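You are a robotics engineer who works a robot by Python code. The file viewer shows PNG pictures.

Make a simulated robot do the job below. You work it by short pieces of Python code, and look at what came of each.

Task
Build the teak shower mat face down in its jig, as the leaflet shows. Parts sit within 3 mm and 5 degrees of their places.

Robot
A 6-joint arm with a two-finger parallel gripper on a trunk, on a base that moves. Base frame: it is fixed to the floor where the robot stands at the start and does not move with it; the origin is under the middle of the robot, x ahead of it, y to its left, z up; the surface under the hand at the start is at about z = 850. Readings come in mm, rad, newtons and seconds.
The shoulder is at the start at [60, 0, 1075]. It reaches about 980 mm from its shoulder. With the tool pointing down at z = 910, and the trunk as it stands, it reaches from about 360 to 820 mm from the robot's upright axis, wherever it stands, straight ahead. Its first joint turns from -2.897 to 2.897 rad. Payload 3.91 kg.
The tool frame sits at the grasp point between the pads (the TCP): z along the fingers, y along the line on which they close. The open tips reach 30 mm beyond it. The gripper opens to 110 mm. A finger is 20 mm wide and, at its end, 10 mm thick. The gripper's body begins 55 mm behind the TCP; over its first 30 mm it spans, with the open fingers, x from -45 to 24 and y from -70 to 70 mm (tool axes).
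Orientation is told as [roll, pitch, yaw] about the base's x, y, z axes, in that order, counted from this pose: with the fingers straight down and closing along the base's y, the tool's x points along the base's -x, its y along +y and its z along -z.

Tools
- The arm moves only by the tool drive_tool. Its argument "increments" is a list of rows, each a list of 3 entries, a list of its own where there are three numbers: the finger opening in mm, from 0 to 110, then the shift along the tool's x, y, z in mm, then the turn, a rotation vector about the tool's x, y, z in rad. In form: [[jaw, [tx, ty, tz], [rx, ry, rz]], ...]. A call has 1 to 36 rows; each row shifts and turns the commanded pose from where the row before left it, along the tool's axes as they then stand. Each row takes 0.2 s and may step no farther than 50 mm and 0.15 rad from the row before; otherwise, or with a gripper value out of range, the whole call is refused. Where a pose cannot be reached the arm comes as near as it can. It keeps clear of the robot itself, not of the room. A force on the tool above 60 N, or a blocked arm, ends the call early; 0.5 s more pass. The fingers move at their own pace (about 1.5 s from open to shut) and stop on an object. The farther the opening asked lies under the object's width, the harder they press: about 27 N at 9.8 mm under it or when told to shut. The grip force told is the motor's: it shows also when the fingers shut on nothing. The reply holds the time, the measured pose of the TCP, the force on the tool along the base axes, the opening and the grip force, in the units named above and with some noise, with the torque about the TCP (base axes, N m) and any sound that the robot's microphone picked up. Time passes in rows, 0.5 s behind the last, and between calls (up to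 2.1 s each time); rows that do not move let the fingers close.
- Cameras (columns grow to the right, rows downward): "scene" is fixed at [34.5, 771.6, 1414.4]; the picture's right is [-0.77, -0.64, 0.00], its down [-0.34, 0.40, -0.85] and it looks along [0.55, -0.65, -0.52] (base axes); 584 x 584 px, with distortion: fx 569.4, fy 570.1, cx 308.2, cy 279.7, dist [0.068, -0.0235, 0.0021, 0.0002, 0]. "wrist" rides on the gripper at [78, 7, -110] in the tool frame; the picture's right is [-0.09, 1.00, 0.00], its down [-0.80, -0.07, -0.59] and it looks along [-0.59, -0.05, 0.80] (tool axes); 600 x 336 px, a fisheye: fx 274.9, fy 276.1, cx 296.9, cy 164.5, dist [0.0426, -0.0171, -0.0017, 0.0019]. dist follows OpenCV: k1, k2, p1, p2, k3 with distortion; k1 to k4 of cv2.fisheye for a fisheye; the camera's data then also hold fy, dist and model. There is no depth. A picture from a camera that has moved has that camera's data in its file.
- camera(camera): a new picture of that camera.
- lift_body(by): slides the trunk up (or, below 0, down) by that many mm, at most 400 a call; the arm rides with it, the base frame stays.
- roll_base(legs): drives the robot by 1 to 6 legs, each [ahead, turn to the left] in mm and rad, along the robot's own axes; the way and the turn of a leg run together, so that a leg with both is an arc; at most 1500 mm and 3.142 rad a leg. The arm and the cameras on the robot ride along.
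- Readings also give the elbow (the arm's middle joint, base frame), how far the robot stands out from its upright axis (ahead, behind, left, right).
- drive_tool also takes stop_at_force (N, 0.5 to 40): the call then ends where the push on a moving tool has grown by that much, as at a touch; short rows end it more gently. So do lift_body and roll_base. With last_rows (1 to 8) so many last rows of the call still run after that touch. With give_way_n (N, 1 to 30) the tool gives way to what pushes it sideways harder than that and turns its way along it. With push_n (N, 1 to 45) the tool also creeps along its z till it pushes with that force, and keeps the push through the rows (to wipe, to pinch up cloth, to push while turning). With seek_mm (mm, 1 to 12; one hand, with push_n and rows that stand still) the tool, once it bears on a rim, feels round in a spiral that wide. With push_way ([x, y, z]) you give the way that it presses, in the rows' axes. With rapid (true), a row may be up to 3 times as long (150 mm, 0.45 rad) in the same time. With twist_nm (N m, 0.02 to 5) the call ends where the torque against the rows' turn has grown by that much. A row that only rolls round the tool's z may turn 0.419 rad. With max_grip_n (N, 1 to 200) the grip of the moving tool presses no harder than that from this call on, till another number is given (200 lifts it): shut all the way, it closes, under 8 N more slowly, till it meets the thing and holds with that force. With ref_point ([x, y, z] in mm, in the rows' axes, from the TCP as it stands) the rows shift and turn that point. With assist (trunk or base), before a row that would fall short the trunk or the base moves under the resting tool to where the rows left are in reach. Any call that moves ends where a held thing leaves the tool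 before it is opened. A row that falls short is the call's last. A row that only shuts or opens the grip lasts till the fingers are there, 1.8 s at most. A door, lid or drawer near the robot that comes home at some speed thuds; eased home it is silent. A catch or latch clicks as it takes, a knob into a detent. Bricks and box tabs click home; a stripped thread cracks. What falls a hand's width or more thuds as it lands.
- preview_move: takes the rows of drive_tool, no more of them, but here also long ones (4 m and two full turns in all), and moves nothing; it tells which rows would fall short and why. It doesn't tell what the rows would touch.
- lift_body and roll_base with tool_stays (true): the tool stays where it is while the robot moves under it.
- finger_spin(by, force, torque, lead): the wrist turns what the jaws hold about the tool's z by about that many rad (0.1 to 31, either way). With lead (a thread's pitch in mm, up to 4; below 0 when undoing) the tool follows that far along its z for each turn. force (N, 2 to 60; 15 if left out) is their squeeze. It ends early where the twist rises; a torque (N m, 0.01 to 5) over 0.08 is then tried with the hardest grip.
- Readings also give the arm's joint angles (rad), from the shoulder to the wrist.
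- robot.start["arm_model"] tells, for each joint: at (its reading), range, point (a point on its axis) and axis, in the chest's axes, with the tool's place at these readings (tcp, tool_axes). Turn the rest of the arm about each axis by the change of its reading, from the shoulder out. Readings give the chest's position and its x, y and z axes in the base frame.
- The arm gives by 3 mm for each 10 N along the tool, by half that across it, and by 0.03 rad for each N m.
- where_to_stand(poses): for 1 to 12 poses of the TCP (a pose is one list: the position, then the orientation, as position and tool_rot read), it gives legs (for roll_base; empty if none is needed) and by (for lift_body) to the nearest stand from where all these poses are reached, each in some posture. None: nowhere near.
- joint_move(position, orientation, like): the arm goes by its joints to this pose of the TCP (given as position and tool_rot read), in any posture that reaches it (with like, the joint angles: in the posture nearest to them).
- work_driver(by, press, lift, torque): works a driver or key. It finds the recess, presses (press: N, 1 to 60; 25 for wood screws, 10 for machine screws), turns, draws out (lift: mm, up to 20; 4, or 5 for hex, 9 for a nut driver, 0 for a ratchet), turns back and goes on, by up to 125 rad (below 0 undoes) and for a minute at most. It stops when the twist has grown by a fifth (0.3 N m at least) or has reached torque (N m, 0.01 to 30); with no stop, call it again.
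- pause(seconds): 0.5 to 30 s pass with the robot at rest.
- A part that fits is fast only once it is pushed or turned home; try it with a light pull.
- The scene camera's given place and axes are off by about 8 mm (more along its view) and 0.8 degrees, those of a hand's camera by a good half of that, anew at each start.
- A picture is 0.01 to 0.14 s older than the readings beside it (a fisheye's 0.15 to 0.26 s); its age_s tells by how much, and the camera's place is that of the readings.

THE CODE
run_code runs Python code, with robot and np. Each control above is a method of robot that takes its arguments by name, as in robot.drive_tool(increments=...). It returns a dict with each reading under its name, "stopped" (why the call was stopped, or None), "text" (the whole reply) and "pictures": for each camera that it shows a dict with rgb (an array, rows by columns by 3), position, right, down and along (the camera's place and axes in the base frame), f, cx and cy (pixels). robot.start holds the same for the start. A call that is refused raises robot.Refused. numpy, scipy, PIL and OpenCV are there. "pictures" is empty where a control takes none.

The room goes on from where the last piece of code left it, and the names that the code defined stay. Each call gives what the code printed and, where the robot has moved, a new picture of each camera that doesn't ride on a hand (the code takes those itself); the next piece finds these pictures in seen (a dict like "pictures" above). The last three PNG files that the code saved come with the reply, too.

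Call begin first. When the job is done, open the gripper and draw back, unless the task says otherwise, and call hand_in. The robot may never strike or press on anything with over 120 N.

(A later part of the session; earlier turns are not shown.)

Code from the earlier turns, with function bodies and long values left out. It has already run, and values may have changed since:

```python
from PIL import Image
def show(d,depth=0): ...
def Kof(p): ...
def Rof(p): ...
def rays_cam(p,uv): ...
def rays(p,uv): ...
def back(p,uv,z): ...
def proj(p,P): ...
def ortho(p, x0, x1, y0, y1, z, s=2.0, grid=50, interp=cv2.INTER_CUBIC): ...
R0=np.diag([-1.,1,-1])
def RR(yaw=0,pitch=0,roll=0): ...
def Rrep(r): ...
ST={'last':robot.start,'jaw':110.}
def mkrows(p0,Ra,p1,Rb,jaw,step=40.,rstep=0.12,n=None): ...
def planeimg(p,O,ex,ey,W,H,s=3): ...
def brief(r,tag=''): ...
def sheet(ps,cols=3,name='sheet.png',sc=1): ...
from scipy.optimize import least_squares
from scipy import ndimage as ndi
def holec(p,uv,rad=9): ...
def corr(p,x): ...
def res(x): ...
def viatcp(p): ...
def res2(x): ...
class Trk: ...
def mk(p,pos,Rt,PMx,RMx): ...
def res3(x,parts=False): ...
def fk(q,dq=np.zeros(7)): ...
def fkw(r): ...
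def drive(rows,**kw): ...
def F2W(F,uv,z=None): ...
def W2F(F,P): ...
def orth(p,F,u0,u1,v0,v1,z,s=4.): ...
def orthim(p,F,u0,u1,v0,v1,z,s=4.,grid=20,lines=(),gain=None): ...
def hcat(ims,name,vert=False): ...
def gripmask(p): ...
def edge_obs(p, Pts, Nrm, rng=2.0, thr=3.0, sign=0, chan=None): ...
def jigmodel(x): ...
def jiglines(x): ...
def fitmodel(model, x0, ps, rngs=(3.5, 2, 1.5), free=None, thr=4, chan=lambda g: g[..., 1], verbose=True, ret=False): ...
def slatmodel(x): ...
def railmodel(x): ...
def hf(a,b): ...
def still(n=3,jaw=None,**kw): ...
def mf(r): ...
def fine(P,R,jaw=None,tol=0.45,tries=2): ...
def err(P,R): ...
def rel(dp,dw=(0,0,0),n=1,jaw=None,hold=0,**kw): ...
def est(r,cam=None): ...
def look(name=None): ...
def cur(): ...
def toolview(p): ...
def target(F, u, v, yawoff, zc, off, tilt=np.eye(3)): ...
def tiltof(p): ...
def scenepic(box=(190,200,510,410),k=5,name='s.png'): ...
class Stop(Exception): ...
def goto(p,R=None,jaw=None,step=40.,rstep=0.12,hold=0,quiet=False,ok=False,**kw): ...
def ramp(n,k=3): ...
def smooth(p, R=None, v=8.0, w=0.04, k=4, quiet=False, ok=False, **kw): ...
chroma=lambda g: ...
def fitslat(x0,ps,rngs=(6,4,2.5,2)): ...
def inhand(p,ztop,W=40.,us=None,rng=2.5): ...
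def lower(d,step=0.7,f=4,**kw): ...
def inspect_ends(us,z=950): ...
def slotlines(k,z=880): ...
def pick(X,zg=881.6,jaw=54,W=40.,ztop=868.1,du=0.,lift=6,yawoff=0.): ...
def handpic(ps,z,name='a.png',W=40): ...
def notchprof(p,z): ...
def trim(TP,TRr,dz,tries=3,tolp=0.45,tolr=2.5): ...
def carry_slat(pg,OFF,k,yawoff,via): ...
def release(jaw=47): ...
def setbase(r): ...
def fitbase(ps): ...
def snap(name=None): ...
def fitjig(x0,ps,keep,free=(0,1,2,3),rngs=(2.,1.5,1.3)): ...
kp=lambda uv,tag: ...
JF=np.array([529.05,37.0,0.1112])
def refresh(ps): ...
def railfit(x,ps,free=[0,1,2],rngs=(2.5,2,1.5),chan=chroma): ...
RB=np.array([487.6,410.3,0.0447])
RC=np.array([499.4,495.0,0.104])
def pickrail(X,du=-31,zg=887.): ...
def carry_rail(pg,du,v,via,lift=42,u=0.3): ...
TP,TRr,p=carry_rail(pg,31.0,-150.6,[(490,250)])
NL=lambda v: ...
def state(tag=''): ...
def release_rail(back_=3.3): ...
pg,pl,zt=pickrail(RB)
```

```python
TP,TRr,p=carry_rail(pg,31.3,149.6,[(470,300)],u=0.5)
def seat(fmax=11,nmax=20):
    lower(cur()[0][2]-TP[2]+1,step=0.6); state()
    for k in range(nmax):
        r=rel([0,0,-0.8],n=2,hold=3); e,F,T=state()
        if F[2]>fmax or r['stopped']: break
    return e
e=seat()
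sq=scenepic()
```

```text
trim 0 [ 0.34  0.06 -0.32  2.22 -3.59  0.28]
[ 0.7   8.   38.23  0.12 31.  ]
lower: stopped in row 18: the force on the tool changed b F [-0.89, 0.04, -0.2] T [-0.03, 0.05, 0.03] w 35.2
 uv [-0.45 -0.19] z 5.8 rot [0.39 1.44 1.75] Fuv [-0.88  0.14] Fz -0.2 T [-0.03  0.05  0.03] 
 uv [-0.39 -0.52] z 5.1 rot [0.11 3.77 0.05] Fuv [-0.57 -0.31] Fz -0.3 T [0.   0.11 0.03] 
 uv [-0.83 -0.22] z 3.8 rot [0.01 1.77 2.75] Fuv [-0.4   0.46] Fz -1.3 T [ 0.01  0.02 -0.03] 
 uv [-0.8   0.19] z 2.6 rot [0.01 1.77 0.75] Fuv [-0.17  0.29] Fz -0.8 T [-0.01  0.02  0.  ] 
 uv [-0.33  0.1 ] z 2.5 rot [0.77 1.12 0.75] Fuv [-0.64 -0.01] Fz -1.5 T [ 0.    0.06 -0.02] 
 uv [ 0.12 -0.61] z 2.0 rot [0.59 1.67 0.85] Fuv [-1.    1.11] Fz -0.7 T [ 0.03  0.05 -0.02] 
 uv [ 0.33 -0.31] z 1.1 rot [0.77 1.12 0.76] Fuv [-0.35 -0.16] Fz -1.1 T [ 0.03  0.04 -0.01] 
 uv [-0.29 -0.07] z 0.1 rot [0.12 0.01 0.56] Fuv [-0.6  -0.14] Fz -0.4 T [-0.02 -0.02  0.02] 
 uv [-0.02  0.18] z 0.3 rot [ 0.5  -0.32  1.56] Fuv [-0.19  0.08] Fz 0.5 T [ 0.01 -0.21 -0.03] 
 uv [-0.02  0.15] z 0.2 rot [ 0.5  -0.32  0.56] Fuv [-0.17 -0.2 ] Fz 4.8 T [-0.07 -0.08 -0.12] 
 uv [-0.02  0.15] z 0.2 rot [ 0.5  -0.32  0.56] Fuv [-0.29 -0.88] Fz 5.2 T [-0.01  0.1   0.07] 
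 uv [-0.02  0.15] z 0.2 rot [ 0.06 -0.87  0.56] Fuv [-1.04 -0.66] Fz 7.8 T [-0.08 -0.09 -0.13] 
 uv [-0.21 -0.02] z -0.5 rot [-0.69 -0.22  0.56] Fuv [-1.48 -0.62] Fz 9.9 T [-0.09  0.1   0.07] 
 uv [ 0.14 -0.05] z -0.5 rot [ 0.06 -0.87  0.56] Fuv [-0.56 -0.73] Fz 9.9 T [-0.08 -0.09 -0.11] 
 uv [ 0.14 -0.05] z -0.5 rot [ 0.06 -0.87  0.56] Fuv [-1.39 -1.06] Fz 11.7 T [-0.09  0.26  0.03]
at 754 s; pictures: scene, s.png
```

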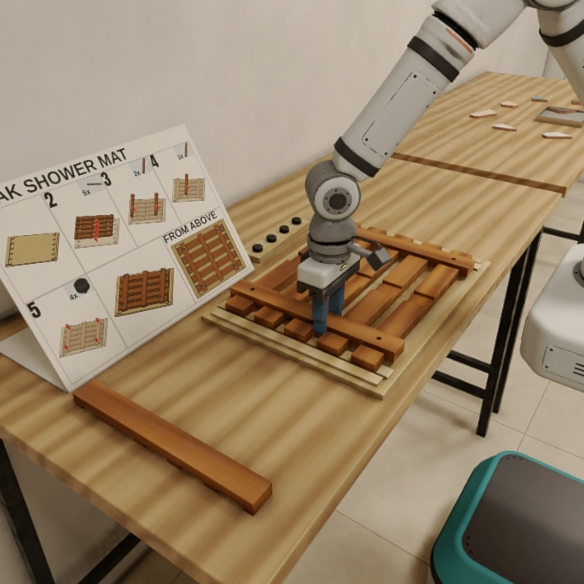

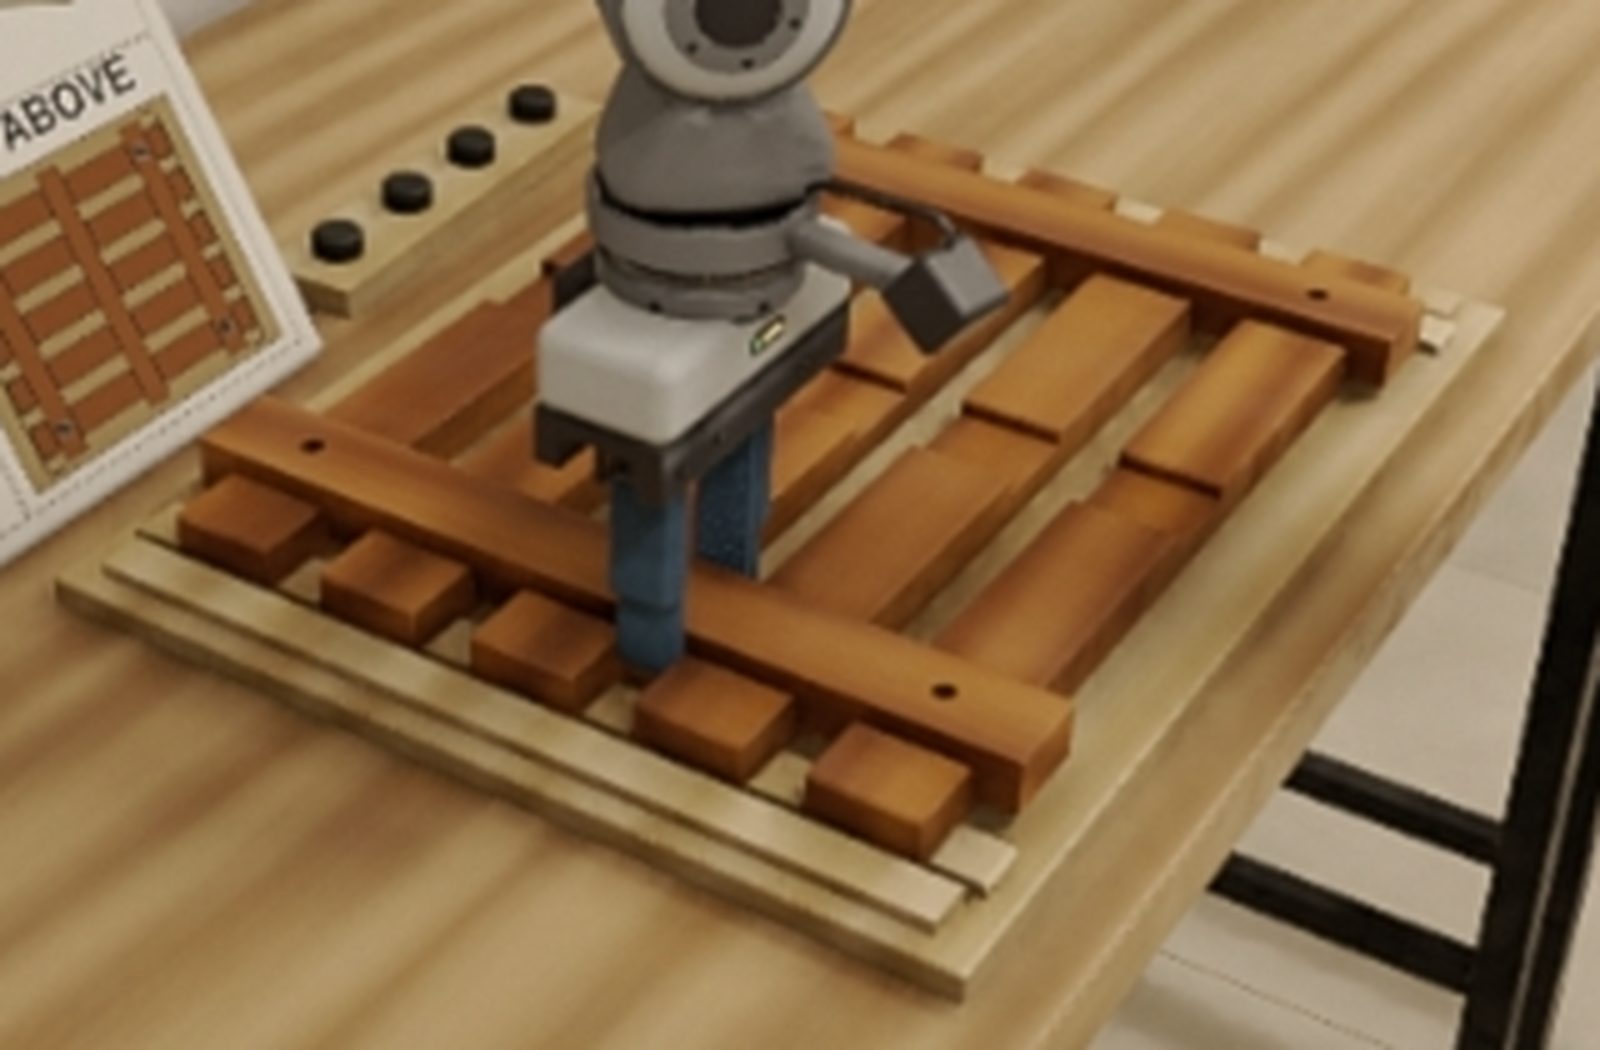

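```python
release_rail(4.0)
goto([460,400,975],quiet=True)
pg,pl,zt=pickrail(RC)
```

```text
unloaded uv [ 0.52 -0.52] z 0.3 rot [ 1.33  0.68 -0.24] Fuv [-0.36  0.25] Fz 2.6 T [-0.06 -0.19 -0.1 ] 
grip t 769.3 p [468.5, 493.0, 887.1] rot [-0.001, -0.002, 0.105] F [0.4, -0.1, 1.4] T [0.02, 0.24, 0.04] w 35.5 g 27.0 stop None
    > mean force: [0.15, 0.21, 0.83]
tcp in rail frame [-30.65   0.38] [-30.42   0.59] err [ 0.51  0.65 -0.51 -1.58 -2.55 -0.09] inhand [ 1.04  8.13 36.7   0.1  35.  ]
lifted [-30.56  -0.03] [0.52, 0.13, -0.89] [0.03, 0.04, -0.01] 35.5 [ 0.93  6.37 36.66  0.13 35.  ]
at 772 s; pictures: scene
```

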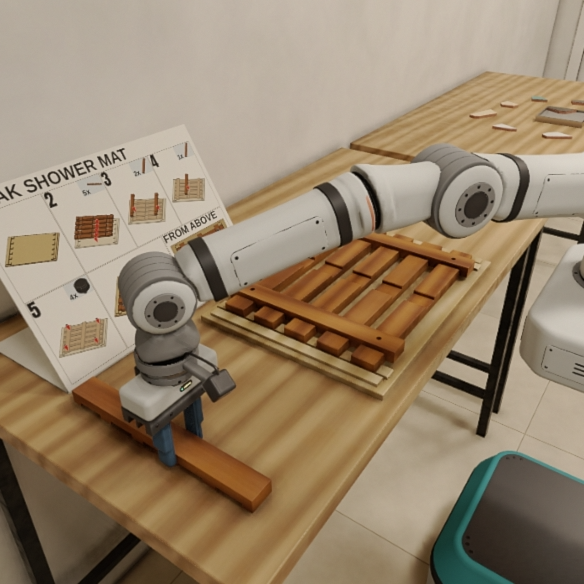

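```python
TP,TRr,p=carry_rail(pg,30.6,-0.4,[(465,380)],u=0.5,lift=50)
e=seat()
sq=scenepic()
```

```text
trim 3 [ 0.95 -1.37 -0.56 -0.05  2.42  0.26]
[ 1.08 10.09 37.42  0.05 27.  ]
lower: stopped in row 26: the force on the tool changed b F [-0.59, -0.18, 0.53] T [0.01, -0.19, -0.08] w 35.5
 uv [0.06 0.15] z 0.5 rot [-0.53  0.53 -0.13] Fuv [-0.61 -0.11] Fz 0.5 T [ 0.01 -0.19 -0.08] 
 uv [0.08 0.12] z 0.5 rot [-0.53  0.53  0.87] Fuv [-0.58 -0.09] Fz 0.1 T [ 0.02 -0.05  0.02] 
 uv [-0.21  0.  ] z 0.5 rot [-1.09  1.36  0.86] Fuv [-0.54  0.14] Fz 3.4 T [0.02 0.3  0.06] 
 uv [-0.44 -0.12] z -0.2 rot [-0.65  2.3   0.87] Fuv [-0.49 -0.06] Fz 6.5 T [ 0.01 -0.03 -0.08] 
 uv [0.24 0.24] z 0.1 rot [-1.09  1.36  0.86] Fuv [-0.78 -0.28] Fz 8.8 T [0.   0.13 0.07] 
 uv [0.52 0.38] z 0.1 rot [-0.53  0.53  0.87] Fuv [-0.46 -0.26] Fz 9.3 T [0.02 0.18 0.09] 
 uv [0.52 0.38] z 0.1 rot [-0.53  0.53  0.87] Fuv [-1.  -0.4] Fz 10.8 T [-0.03 -0.04 -0.06] 
 uv [0.52 0.38] z 0.1 rot [ 1.51  0.25 -0.13] Fuv [-1.04 -0.68] Fz 13.7 T [0.01 0.2  0.1 ]
at 811 s; pictures: scene, s.png
```

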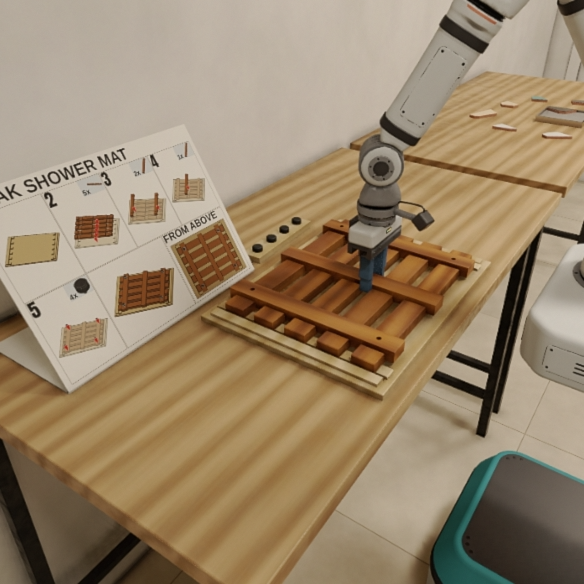

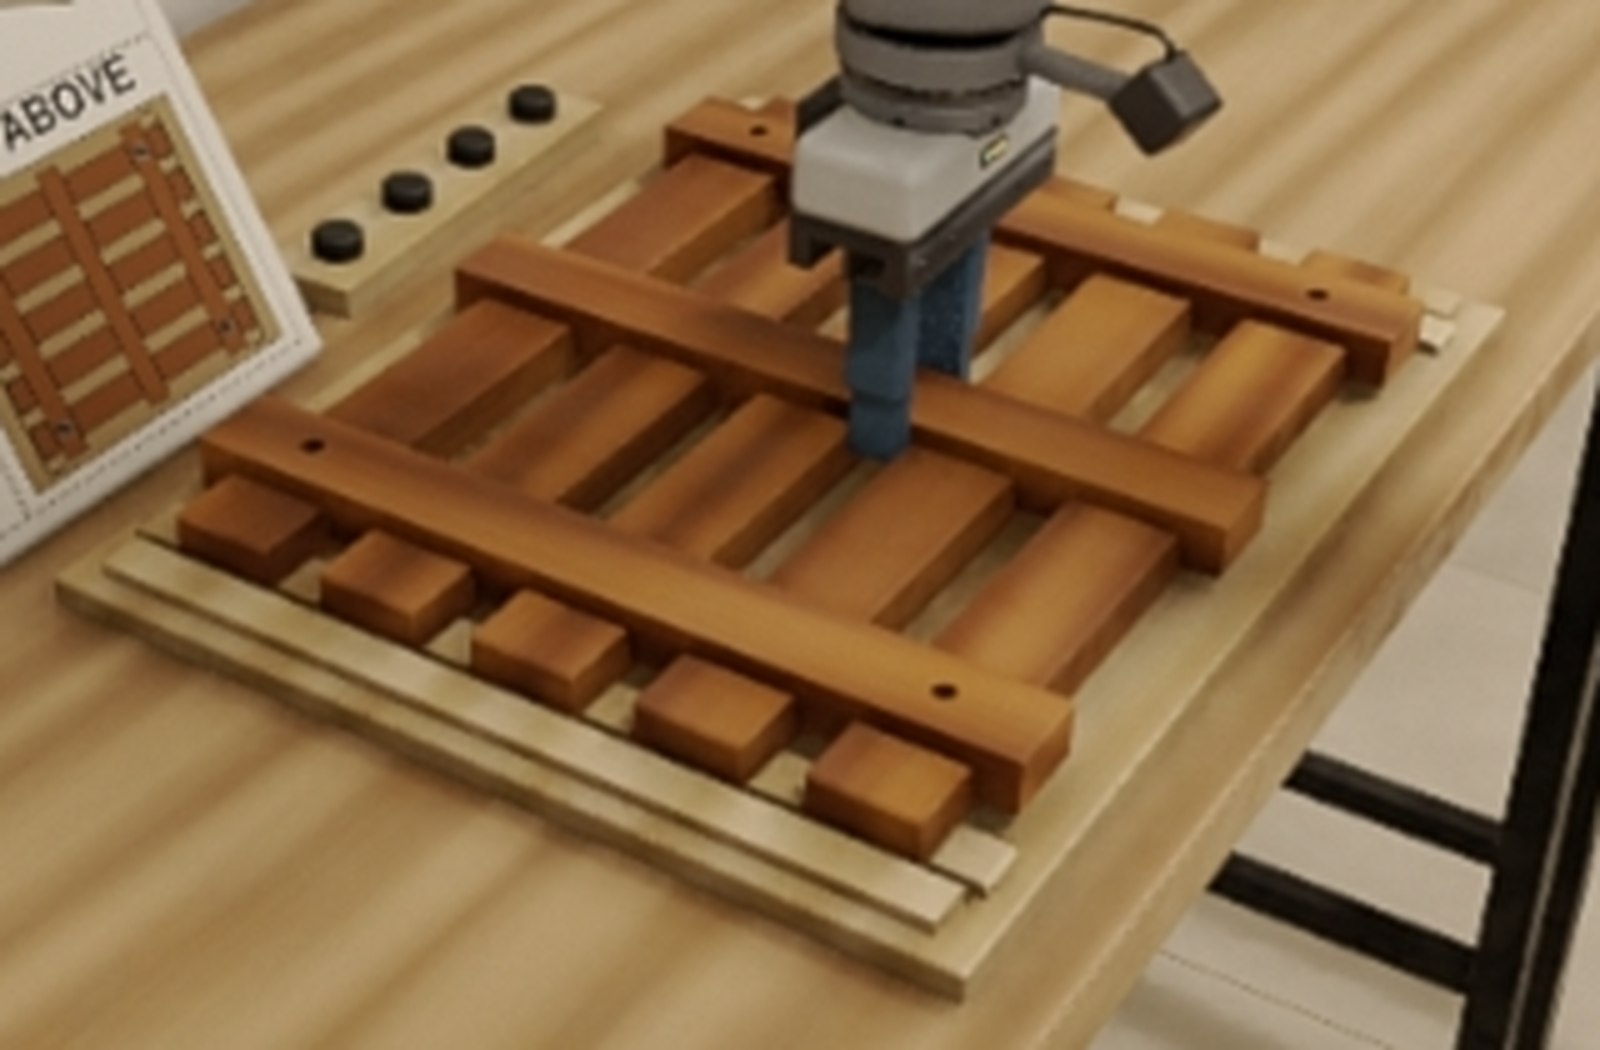

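```python
release_rail(4.2)
goto([560,0,1000],RR(0.11),jaw=60,quiet=True)
r=robot.roll_base(legs=[[-45,0]]); ST['last']=r; brief(r); print(r['robot x, y, heading']); setbase(r)
HUV=[(124,150),(-124,150),(-124,-150),(124,-150)]
HV=[]
for (u,v) in HUV:
    for dz,dy,du in[(945,0,0),(945,1.2 if v>0 else -1.2,0),(965,-1.0 if v>0 else 1.0,0)]:
        if u>0 and v>0 and dy<0: dy=-0.6
        goto(F2W(JF,[u+du,v],dz),RR(0.11+dy),jaw=60,quiet=True); HV.append(look())
FEET0=np.array([[786,-85.5],[778,-38],[770,9.5],[762,57]])
FV2=[]
goto([720,-100,970],RR(0.11),quiet=True)
for xy,yw,z in[((786,-85),0.17,925),((778,-38),0.17,925),((770,9),0.17,925),((760,10),0.17,950),((775,-15),1.0,930),((780,-60),-1.4,930),((780,-60),1.7,930),((770,0),1.7,930)]:
    goto([*xy,z],RR(yw),jaw=60,quiet=True); FV2.append(look())
fitbase(HV+FV2)
sheet(HV+FV2,4,sc=0.8)
```

```text
unloaded uv [0.03 0.24] z 0.4 rot [ 1.65  0.88 -0.57] Fuv [-0.07 -0.33] Fz 3.1 T [0.   0.29 0.01] 
 t 819.2 p [514.9, -5.5, 1000.7] rot [-0.001, -0.002, 0.112] F [0.9, 0.6, 0.4] T [0.01, -0.03, 0.0] w 60.3 g 0.0 stop None
[44.6, -210.4, 0.11]
base 0.10789260531355682 [  45.78 -212.53    0.56] [0.68 0.45 0.49] chest [  45.77 -212.37 1076.49]
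at 883 s; pictures: scene, sheet.png
```

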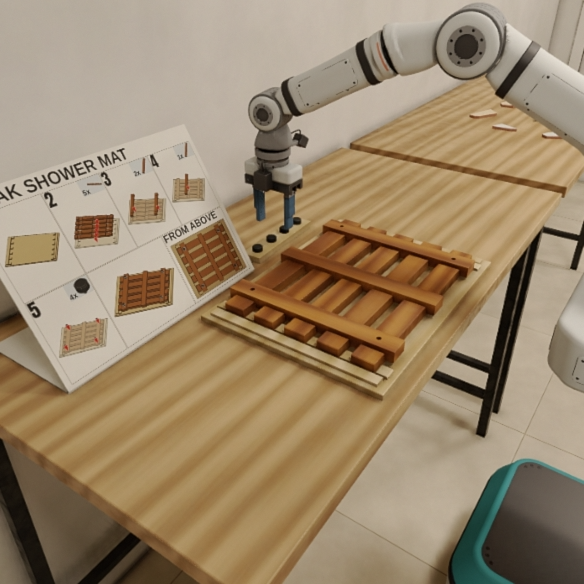

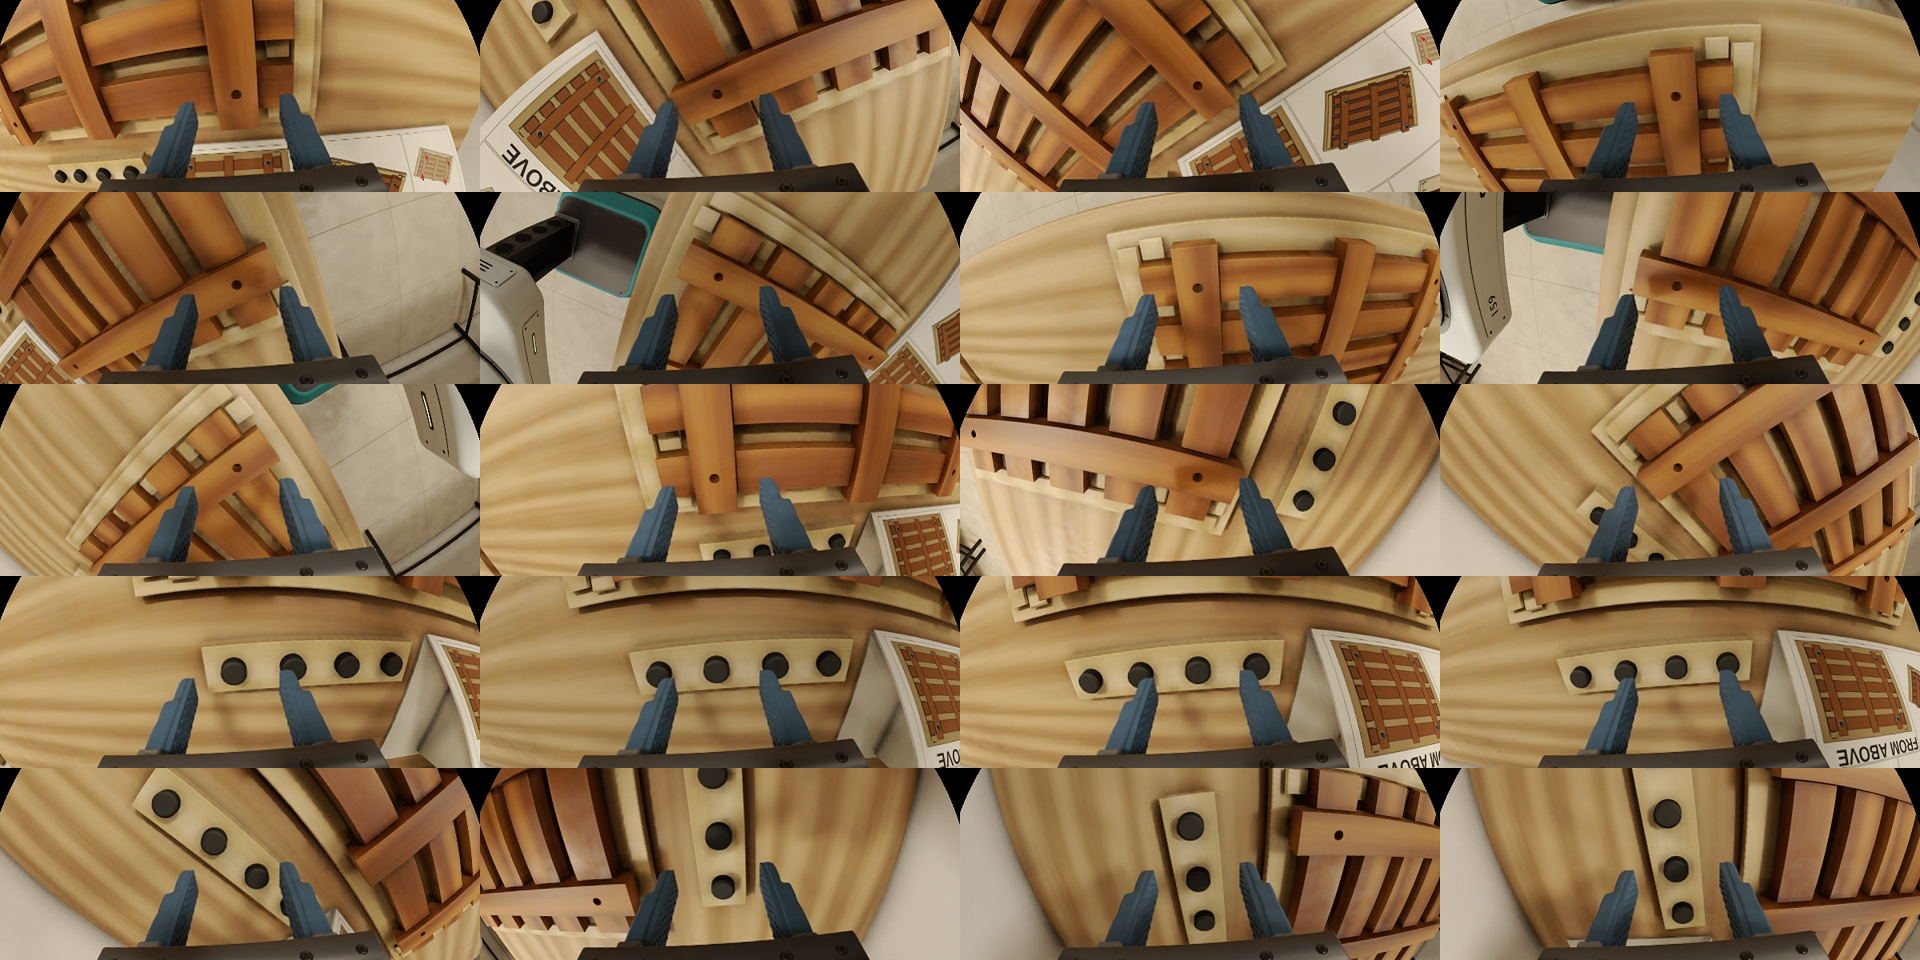

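```python
HOLES=[]
for j,(u,v) in enumerate(HUV):
    P0=F2W(JF,[u+.5,v-.4],888); ob=[]
    for p in HV+FV2:
        uv=proj(p,P0)[0]
        if np.linalg.norm(p['position']-P0)<300 and 15<uv[0]<585 and 10<uv[1]<200 and not gripmask(p)[int(uv[1]),int(uv[0])]:
            h=holec(p,uv,rad=12)
            if h is not None and h[1]<260 and np.linalg.norm(h[0]-uv)<4: ob.append((p,h[0],h[1]))
    s=least_squares(lambda x:np.concatenate([proj(p,x)[0]-uv for p,uv,a in ob]),P0)
    B=np.array([back(p,uv,888)[0] for p,uv,a in ob]); HOLES.append(B.mean(0))
    print(j,len(ob),W2F(JF,s.x),s.x[2].round(1),'at888',W2F(JF,B.mean(0)),B.std(0))
# feet: silhouette fit
def footfit(c0,ps,x0=None,free=range(5)):
    x=np.array([*c0,11,874,866.]) if x0 is None else np.array(x0,float); free=list(free); xi=x.copy()
    an=np.arange(0,2*np.pi,np.pi/12); Nn=np.c_[np.cos(an),np.sin(an),0*an]
    def model(x,p):
        inner=((p['position']-[x[0],x[1],0]-Nn*x[2])*Nn).sum(1)<0
        return np.c_[x[0]+x[2]*Nn[:,0],x[1]+x[2]*Nn[:,1],np.where(inner,x[3],x[4])]
    for rg in(4,2.5,1.5):
        A=[]
        for p in ps:
            q=dict(p); a=p['rgb'].astype(int); m=ndi.binary_opening((a[...,2]-a[...,0])>8,iterations=1); m[205:]=True; q['mask']=ndi.binary_dilation(m,iterations=7)
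            P=model(x,p); oo=edge_obs(q,P,Nn,rg,15,1,lambda g:g[...,0])
            if len(oo)>6: A.append((p,np.array([o[0] for o in oo]),np.array([o[1] for o in oo]),np.array([o[2] for o in oo])))
        def f(y):
            z=x.copy(); z[free]=y
            return np.concatenate([((proj(p,model(z,p)[i])-a)*n).sum(1) for p,i,a,n in A])
        s=least_squares(f,x[free],loss='soft_l1',f_scale=.3); x[free]=s.x
    print(len(A),np.median(np.abs(s.fun)).round(2),x); return x
FEET=[footfit(c,FV2) for c in FEET0]
hcat([orthim(FV2[1],np.array([*FEET[1][:2],0.17]),-25,25,-25,25,FEET[1][3],s=12,grid=5),orthim(HV[9],np.array([*HOLES[3][:2],0.11]),-25,25,-25,25,888,s=12,grid=5)],'a.png')
```

```text
0 3 [125.02 149.41] 888.7 at888 [125.29 149.41] [0.46 0.05 0.  ]
1 3 [-122.93  149.29] 888.3 at888 [-122.82  149.3 ] [0.26 0.26 0.  ]
2 4 [-123.57 -150.91] 888.3 at888 [-123.58 -151.02] [0.13 0.32 0.  ]
3 5 [ 124.31 -150.89] 888.8 at888 [ 124.19 -150.98] [0.61 0.25 0.  ]
7 0.16 [787.37 -88.69  10.8  871.47 862.98]
8 0.28 [779.36 -39.23  10.82 871.53 862.82]
8 0.24 [771.15  10.21  10.65 872.   862.5 ]
6 0.22 [762.88  59.2   10.77 872.51 863.64]
at 883 s; pictures: a.png
```

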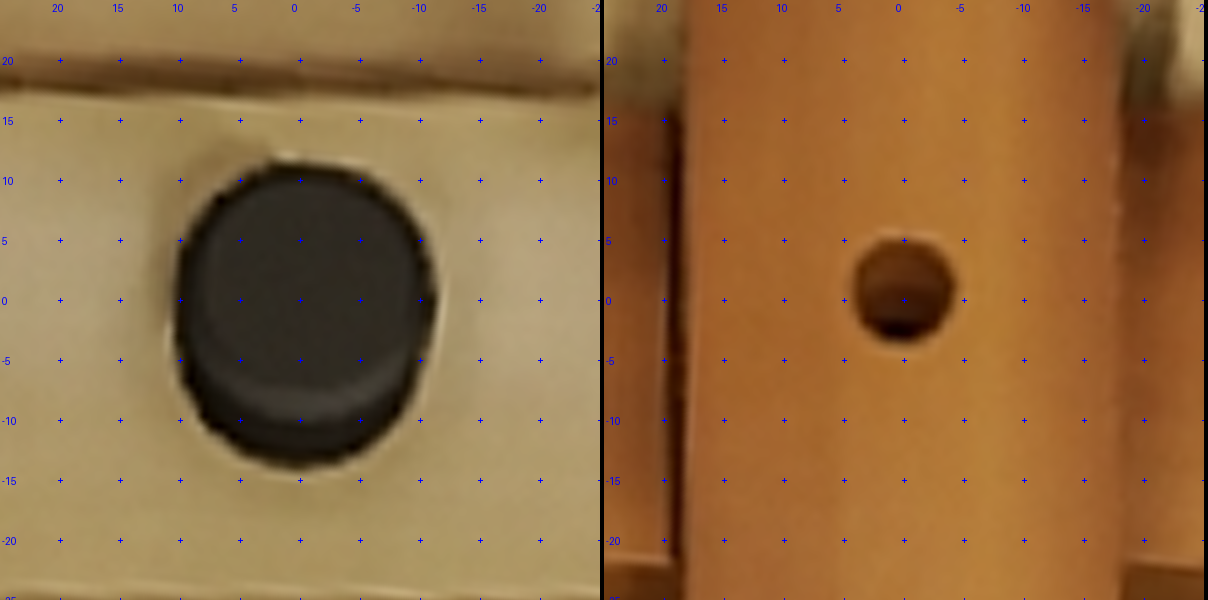

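```python
def foothand(p,zb,x0=(0,0)):
    # near rim of the foot in the tool view; zb = its underside relative to the TCP
    q=toolview(p); q['mask']=np.zeros((336,600),bool)
    an=np.pi+np.linspace(-0.8,0.8,11); Nn=np.c_[np.cos(an),np.sin(an),0*an]; x=np.array(x0,float)
    for rg in(3,1.5):
        P=np.c_[x[0]+10.8*Nn[:,0],x[1]+10.8*Nn[:,1],0*an+zb]; oo=edge_obs(q,P,Nn,rg,10,1,lambda g:g[...,0])
        B=back(q,[o[1] for o in oo],zb)
        x=least_squares(lambda c:np.hypot(*(B[:,:2]-c).T)-10.8,x,loss='soft_l1',f_scale=.2).x
    return x
def pickfoot(c,yaw):
    G=np.array([c[0],c[1],893.6]); RG=RR(yaw)
    goto(G+[0,0,60],RG,jaw=36,quiet=True); goto(G+[0,0,16],RG,step=8,quiet=True); trim(G,RG,16,tries=2,tolp=0.5,tolr=4)
    rel([0,0,G[2]-cur()[0][2]],n=10,stop_at_force=4); p0=look(); print('down',err(G,RG),ST['last']['stopped'])
    r=still(4,jaw=0); pg=look(); brief(pg['read'],'grip'); zb=862.3-pg['tcp'][2]; print(err(G,RG),'hand',foothand(pg,zb))
    for k in range(4):
        r=rel([0,0,4],n=4,hold=2,stop_at_force=10); print('  lift',r.get('mean force'),r['width'],r['stopped'])
        if r['stopped']: raise Stop()
    pl=look(); print('hand',foothand(pl,zb)); return pg,pl,zb
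goto([775,-40,960],RR(0.17),quiet=True)
pg,pl,zb=pickfoot(FEET[0],0.17)
def crop(p,box=(220,60,380,220),k=6): return Image.fromarray(p['rgb']).crop(box).resize(((box[2]-box[0])*k,(box[3]-box[1])*k),Image.BICUBIC)
hcat([crop(pg),crop(pl)],'a.png')
sq=scenepic(box=(230,170,350,280),k=8)
```

```text
trim 0 [-0.42  0.17  0.48  0.42 -0.85 -1.04]
down [-0.42  0.53  0.15  0.31 -0.99 -1.78] None
grip t 894.1 p [787.7, -87.6, 893.8] rot [0.0, -0.001, 0.168] F [0.2, -0.4, 0.2] T [-0.01, 0.02, 0.01] w 20.5 g 27.1 stop None
    > mean force: [0.01, -0.03, 0.9]
[-0.15  0.57  0.55  0.21 -0.92 -1.78] hand [1.57 0.29]
  lift [0.37, -0.54, 0.08] 20.5 None
  lift [0.21, -0.09, -0.18] 20.5 None
  lift [0.36, -0.4, -0.07] 20.5 None
  lift [-0.28, 0.07, 0.02] 20.5 None
hand [-0.12  2.14]
at 900 s; pictures: scene, a.png, s.png
```

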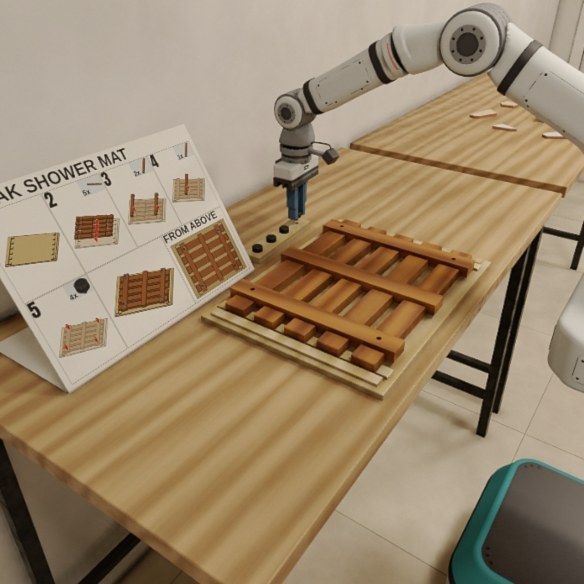

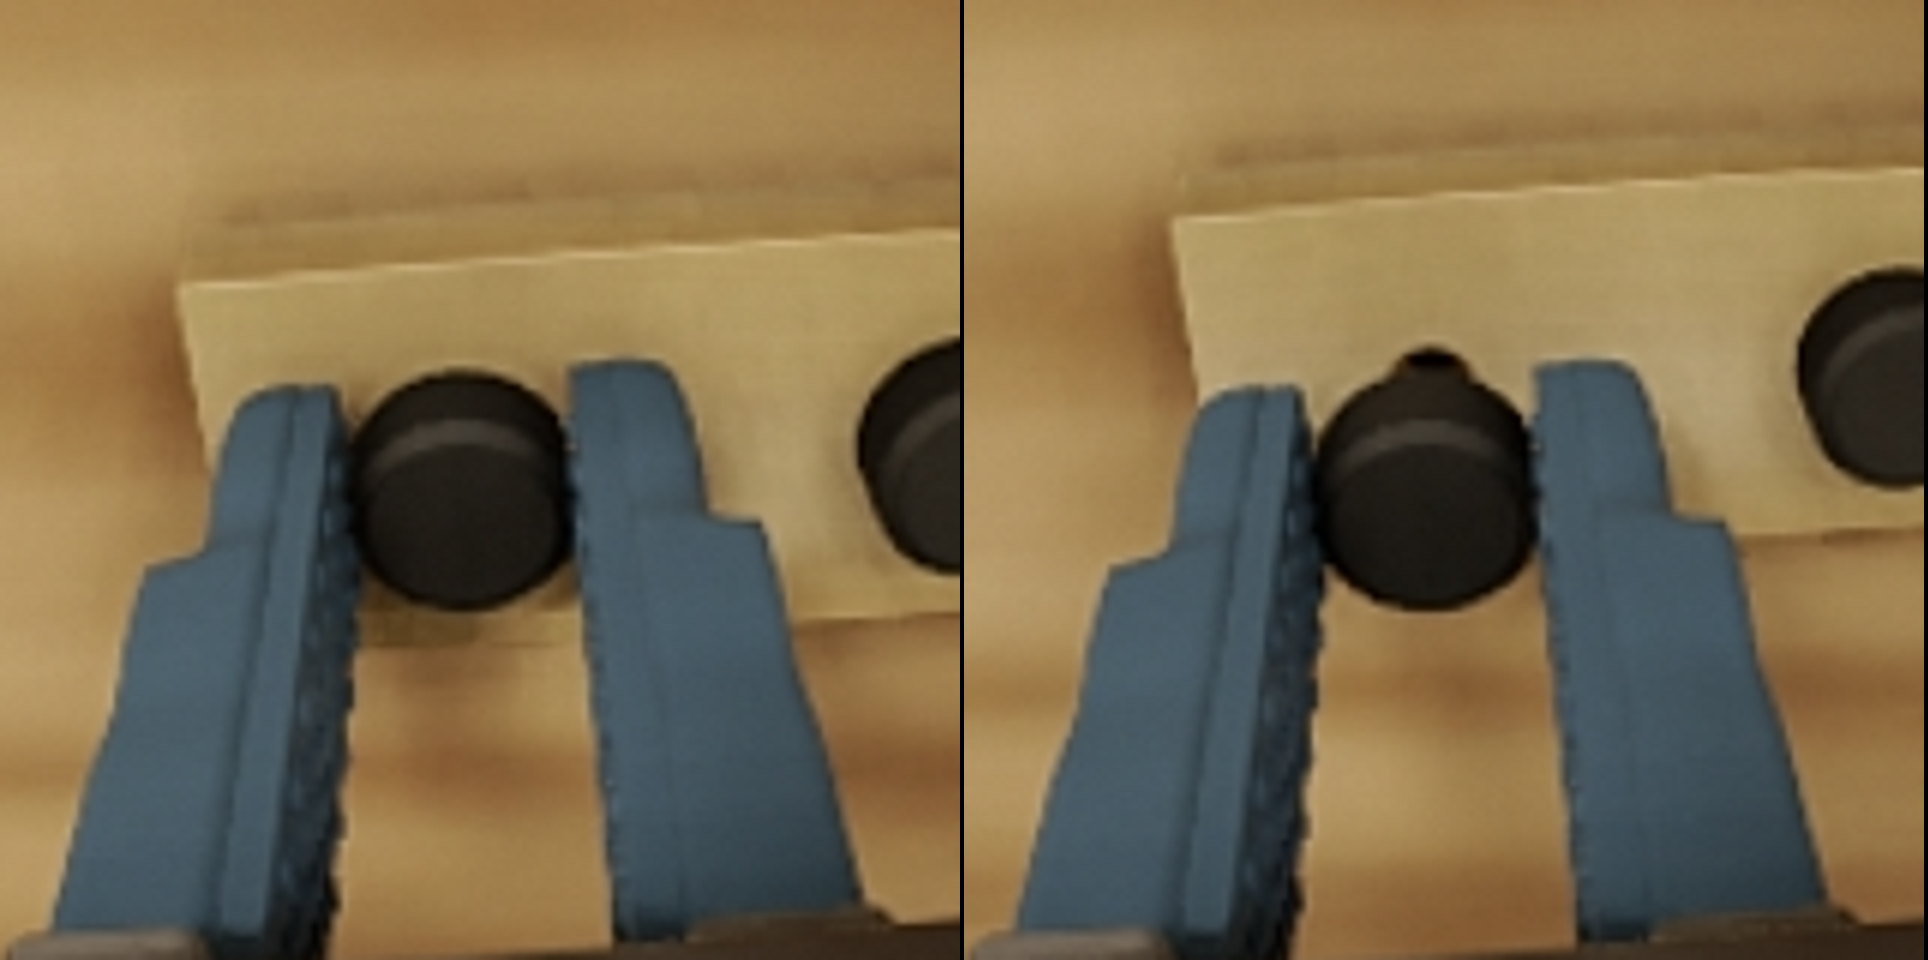

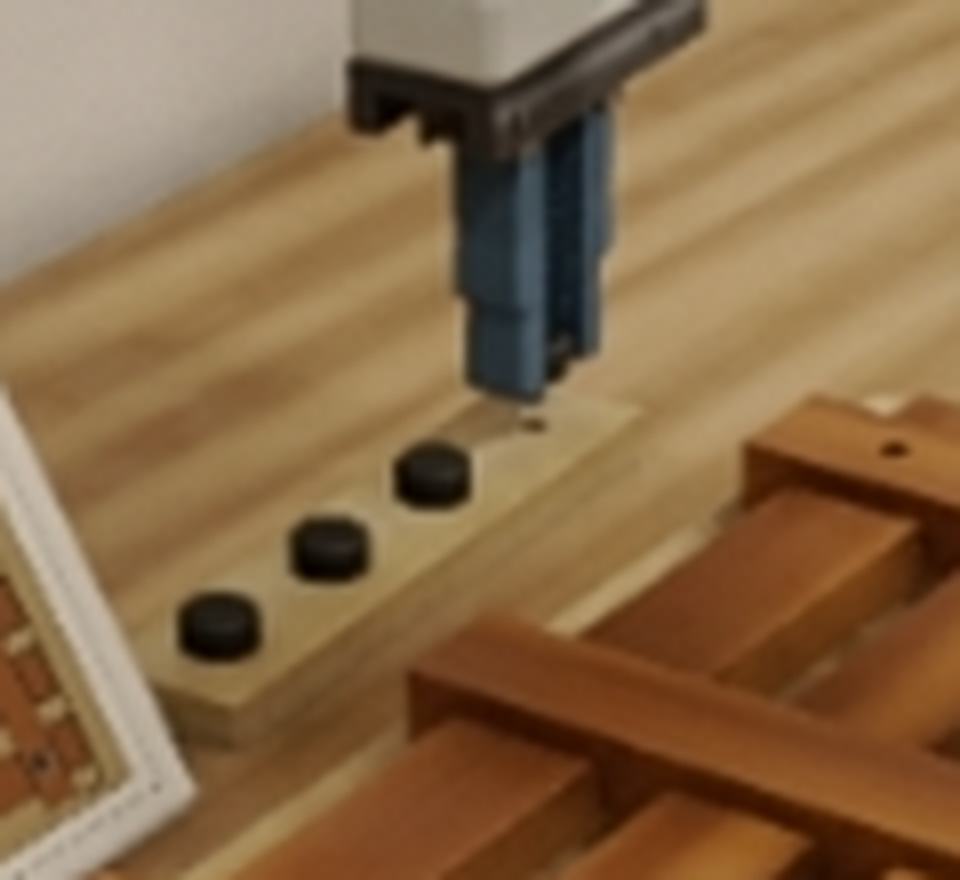

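```python
def foothand(p,ztcp):
    q=toolview(p); q['mask']=np.zeros((336,600),bool)
    an=np.r_[np.pi+np.linspace(-0.8,0.8,11),np.linspace(-0.7,0.7,11)]; Nn=np.c_[np.cos(an),np.sin(an),0*an]; x=np.zeros(2)
    zz=np.r_[np.full(11,862.9),np.full(11,871.8)]-ztcp
    for rg in(3,1.5):
        P=np.c_[x[0]+10.8*Nn[:,0],x[1]+10.8*Nn[:,1],zz]; oo=edge_obs(q,P,Nn,rg,10,1,lambda g:g[...,0])
        B=np.array([back(q,o[1],zz[o[0]])[0] for o in oo])
        s=least_squares(lambda c:np.hypot(*(B[:,:2]-c[:2]).T)-c[2],[*x,10.8],loss='soft_l1',f_scale=.2); x=s.x[:2]
    return s.x
print(foothand(pg,pg['tcp'][2]))
def holeseen(p,j):
    uv=proj(p,HOLES[j])[0]; h=holec(p,uv,rad=10)
    return back(p,h[0],888.3)[0]
def foot_over(j,pg,yaw,via=()):
    zs=pg['tcp'][2]+888.2-862.6   # TCP height with the foot seated
    p0,_=cur(); smooth([p0[0],p0[1],zs+32],v=8,quiet=True)
    for xy in via: smooth([*xy,zs+32],RR(yaw),v=14,w=0.07,quiet=True)
    H=np.array([*HOLES[j][:2],zs]); smooth(H+[0,0,32],RR(yaw),v=14,w=0.07,quiet=True); p=look()
    f=foothand(p,pg['tcp'][2]); h=holeseen(p,j)
    fw=p['tcp']+p['Rt']@R0@np.array([f[0],f[1],-35.])
    print('foot in hand',f,'hole seen - surveyed',(h-HOLES[j])[:2],'foot - hole seen',(fw-h)[:2],'w',p['width'],'err',err(H+[0,0,32],RR(yaw)))
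    return H,p,f,h,fw
H,p,f,h,fw=foot_over(3,pg,0.17)
crop(p).save('a.png'); sq=scenepic(box=(290,160,400,250),k=9)
```

```text
[ 1.27  0.31 10.8 ]
foot in hand [ 1.25  0.33 10.82] hole seen - surveyed [0.04 0.32] foot - hole seen [0.99 0.59] w 20.5 err [-0.04  0.12 -0.82  7.3   3.18 -0.82]
at 906 s; pictures: scene, a.png, s.png
```

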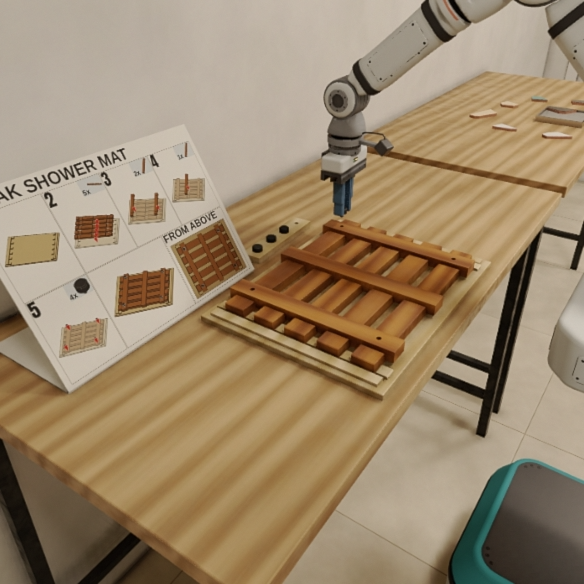

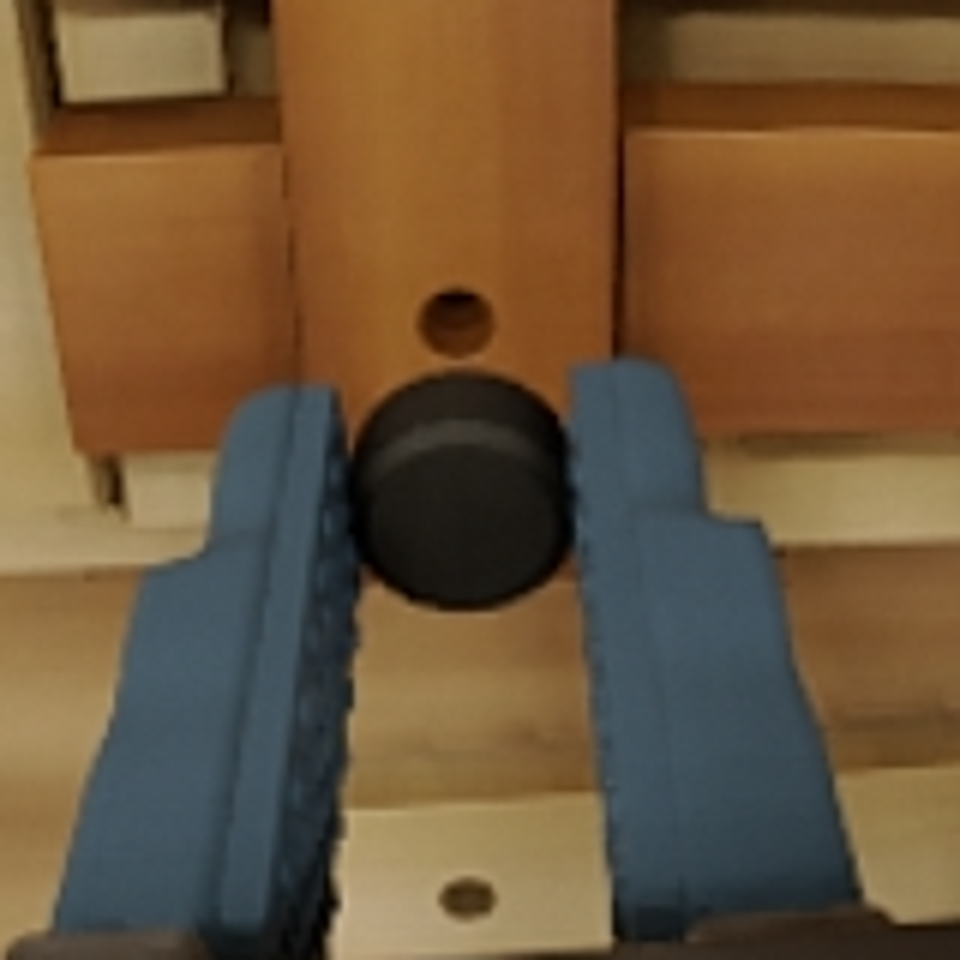

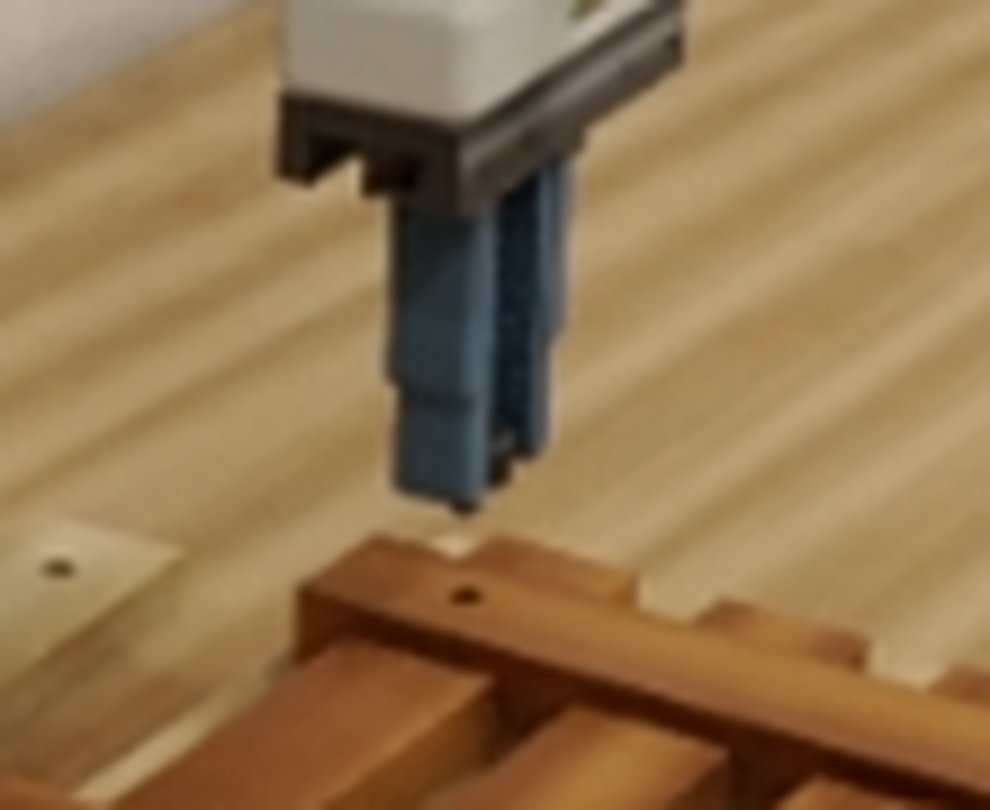

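```python
TP=H-np.array([0.6,0.3,0]); TRr=RR(0.17)
smooth(TP+[0,0,13],TRr,v=3,quiet=True,stop_at_force=4); trim(TP,TRr,13,tries=2,tolp=0.4,tolr=4)
lower(cur()[0][2]-TP[2]+0.5,step=0.5); state()
```

```text
trim 0 [ 0.28  0.2   1.28 -0.12 -2.3  -0.92]
lower: stopped in row 30: the force on the tool changed b F [0.25, 1.64, 1.52] T [0.01, -0.03, -0.01] w 20.5
 uv [0.12 0.33] z 0.5 rot [ 1.61 -2.3  -0.4 ] Fuv [0.43 1.6 ] Fz 1.5 T [ 0.01 -0.03 -0.01]
at 916 s; pictures: scene
```

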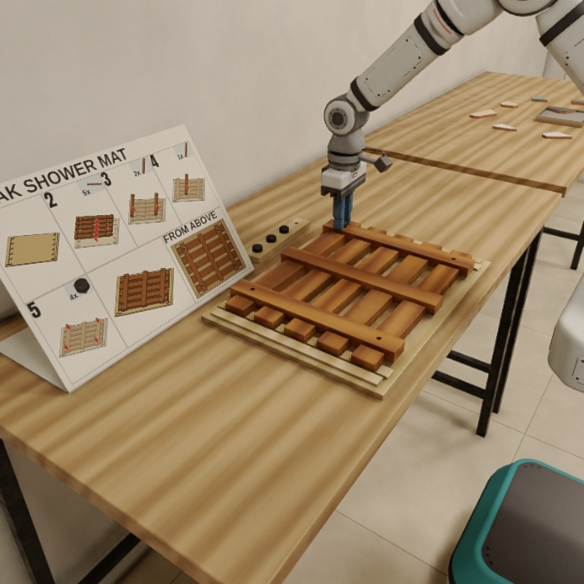

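```python
def press(fmax=20,nmax=14,d=1.0):
    tot=0
    for k in range(nmax):
        r=rel([0,0,-d],n=2,hold=3); tot+=d; e,F,T=state()
        extra=[l for l in r['text'].split('\n') if 'sound' in l or 'click' in l or 'heard' in l]
        if extra: print(extra)
        if F[2]>fmax or r['stopped']: break
    return tot,F
tot,F=press(); p=look(); print(foothand(p,pg['tcp'][2])); crop(p).save('a.png')
```

```text
uv [-0.24  0.3 ] z 0.1 rot [ 1.78 -3.29 -0.4 ] Fuv [1.76 1.24] Fz 2.8 T [0.03 0.01 0.  ] 
 uv [0.56 0.17] z 0.1 rot [ 0.1  -3.59 -0.19] Fuv [-0.39  0.45] Fz 5.1 T [0.01 0.04 0.02] 
 uv [0.4  0.35] z 0.5 rot [ 1.47 -4.36 -0.4 ] Fuv [1.06 1.27] Fz 7.2 T [ 0.02  0.02 -0.03] 
 uv [0.06 0.13] z 0.1 rot [ 2.02 -5.8  -0.19] Fuv [ 2.35 -0.41] Fz 8.9 T [0.01 0.   0.02] 
 uv [0.19 0.15] z 0.1 rot [ 2.12 -6.29 -0.19] Fuv [ 2.5  -0.03] Fz 11.1 T [ 0.   -0.02 -0.01] 
 uv [0.84 0.17] z 0.1 rot [ 1.44 -5.39 -1.19] Fuv [-1.16  0.36] Fz 13.7 T [ 0.01  0.06 -0.02] 
 uv [0.6  0.37] z -0.3 rot [ 2.8  -6.16 -0.9 ] Fuv [1.1  1.78] Fz 15.5 T [ 0.01 -0.01  0.03] 
 uv [0.89 0.18] z -0.8 rot [ 1.04 -5.97 -0.69] Fuv [-1.37  0.16] Fz 17.3 T [ 0.01  0.08 -0.01] 
 uv [0.91 0.17] z -0.8 rot [ 1.04 -5.97 -0.69] Fuv [-1.39  0.32] Fz 19.0 T [-0.02  0.04  0.01] 
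 uv [0.91 0.4 ] z -0.3 rot [ 3.07 -7.64 -0.9 ] Fuv [-0.    1.23] Fz 21.1 T [0.   0.1  0.01] 
[ 1.24  0.31 10.8 ]
at 928 s; pictures: scene, a.png
```

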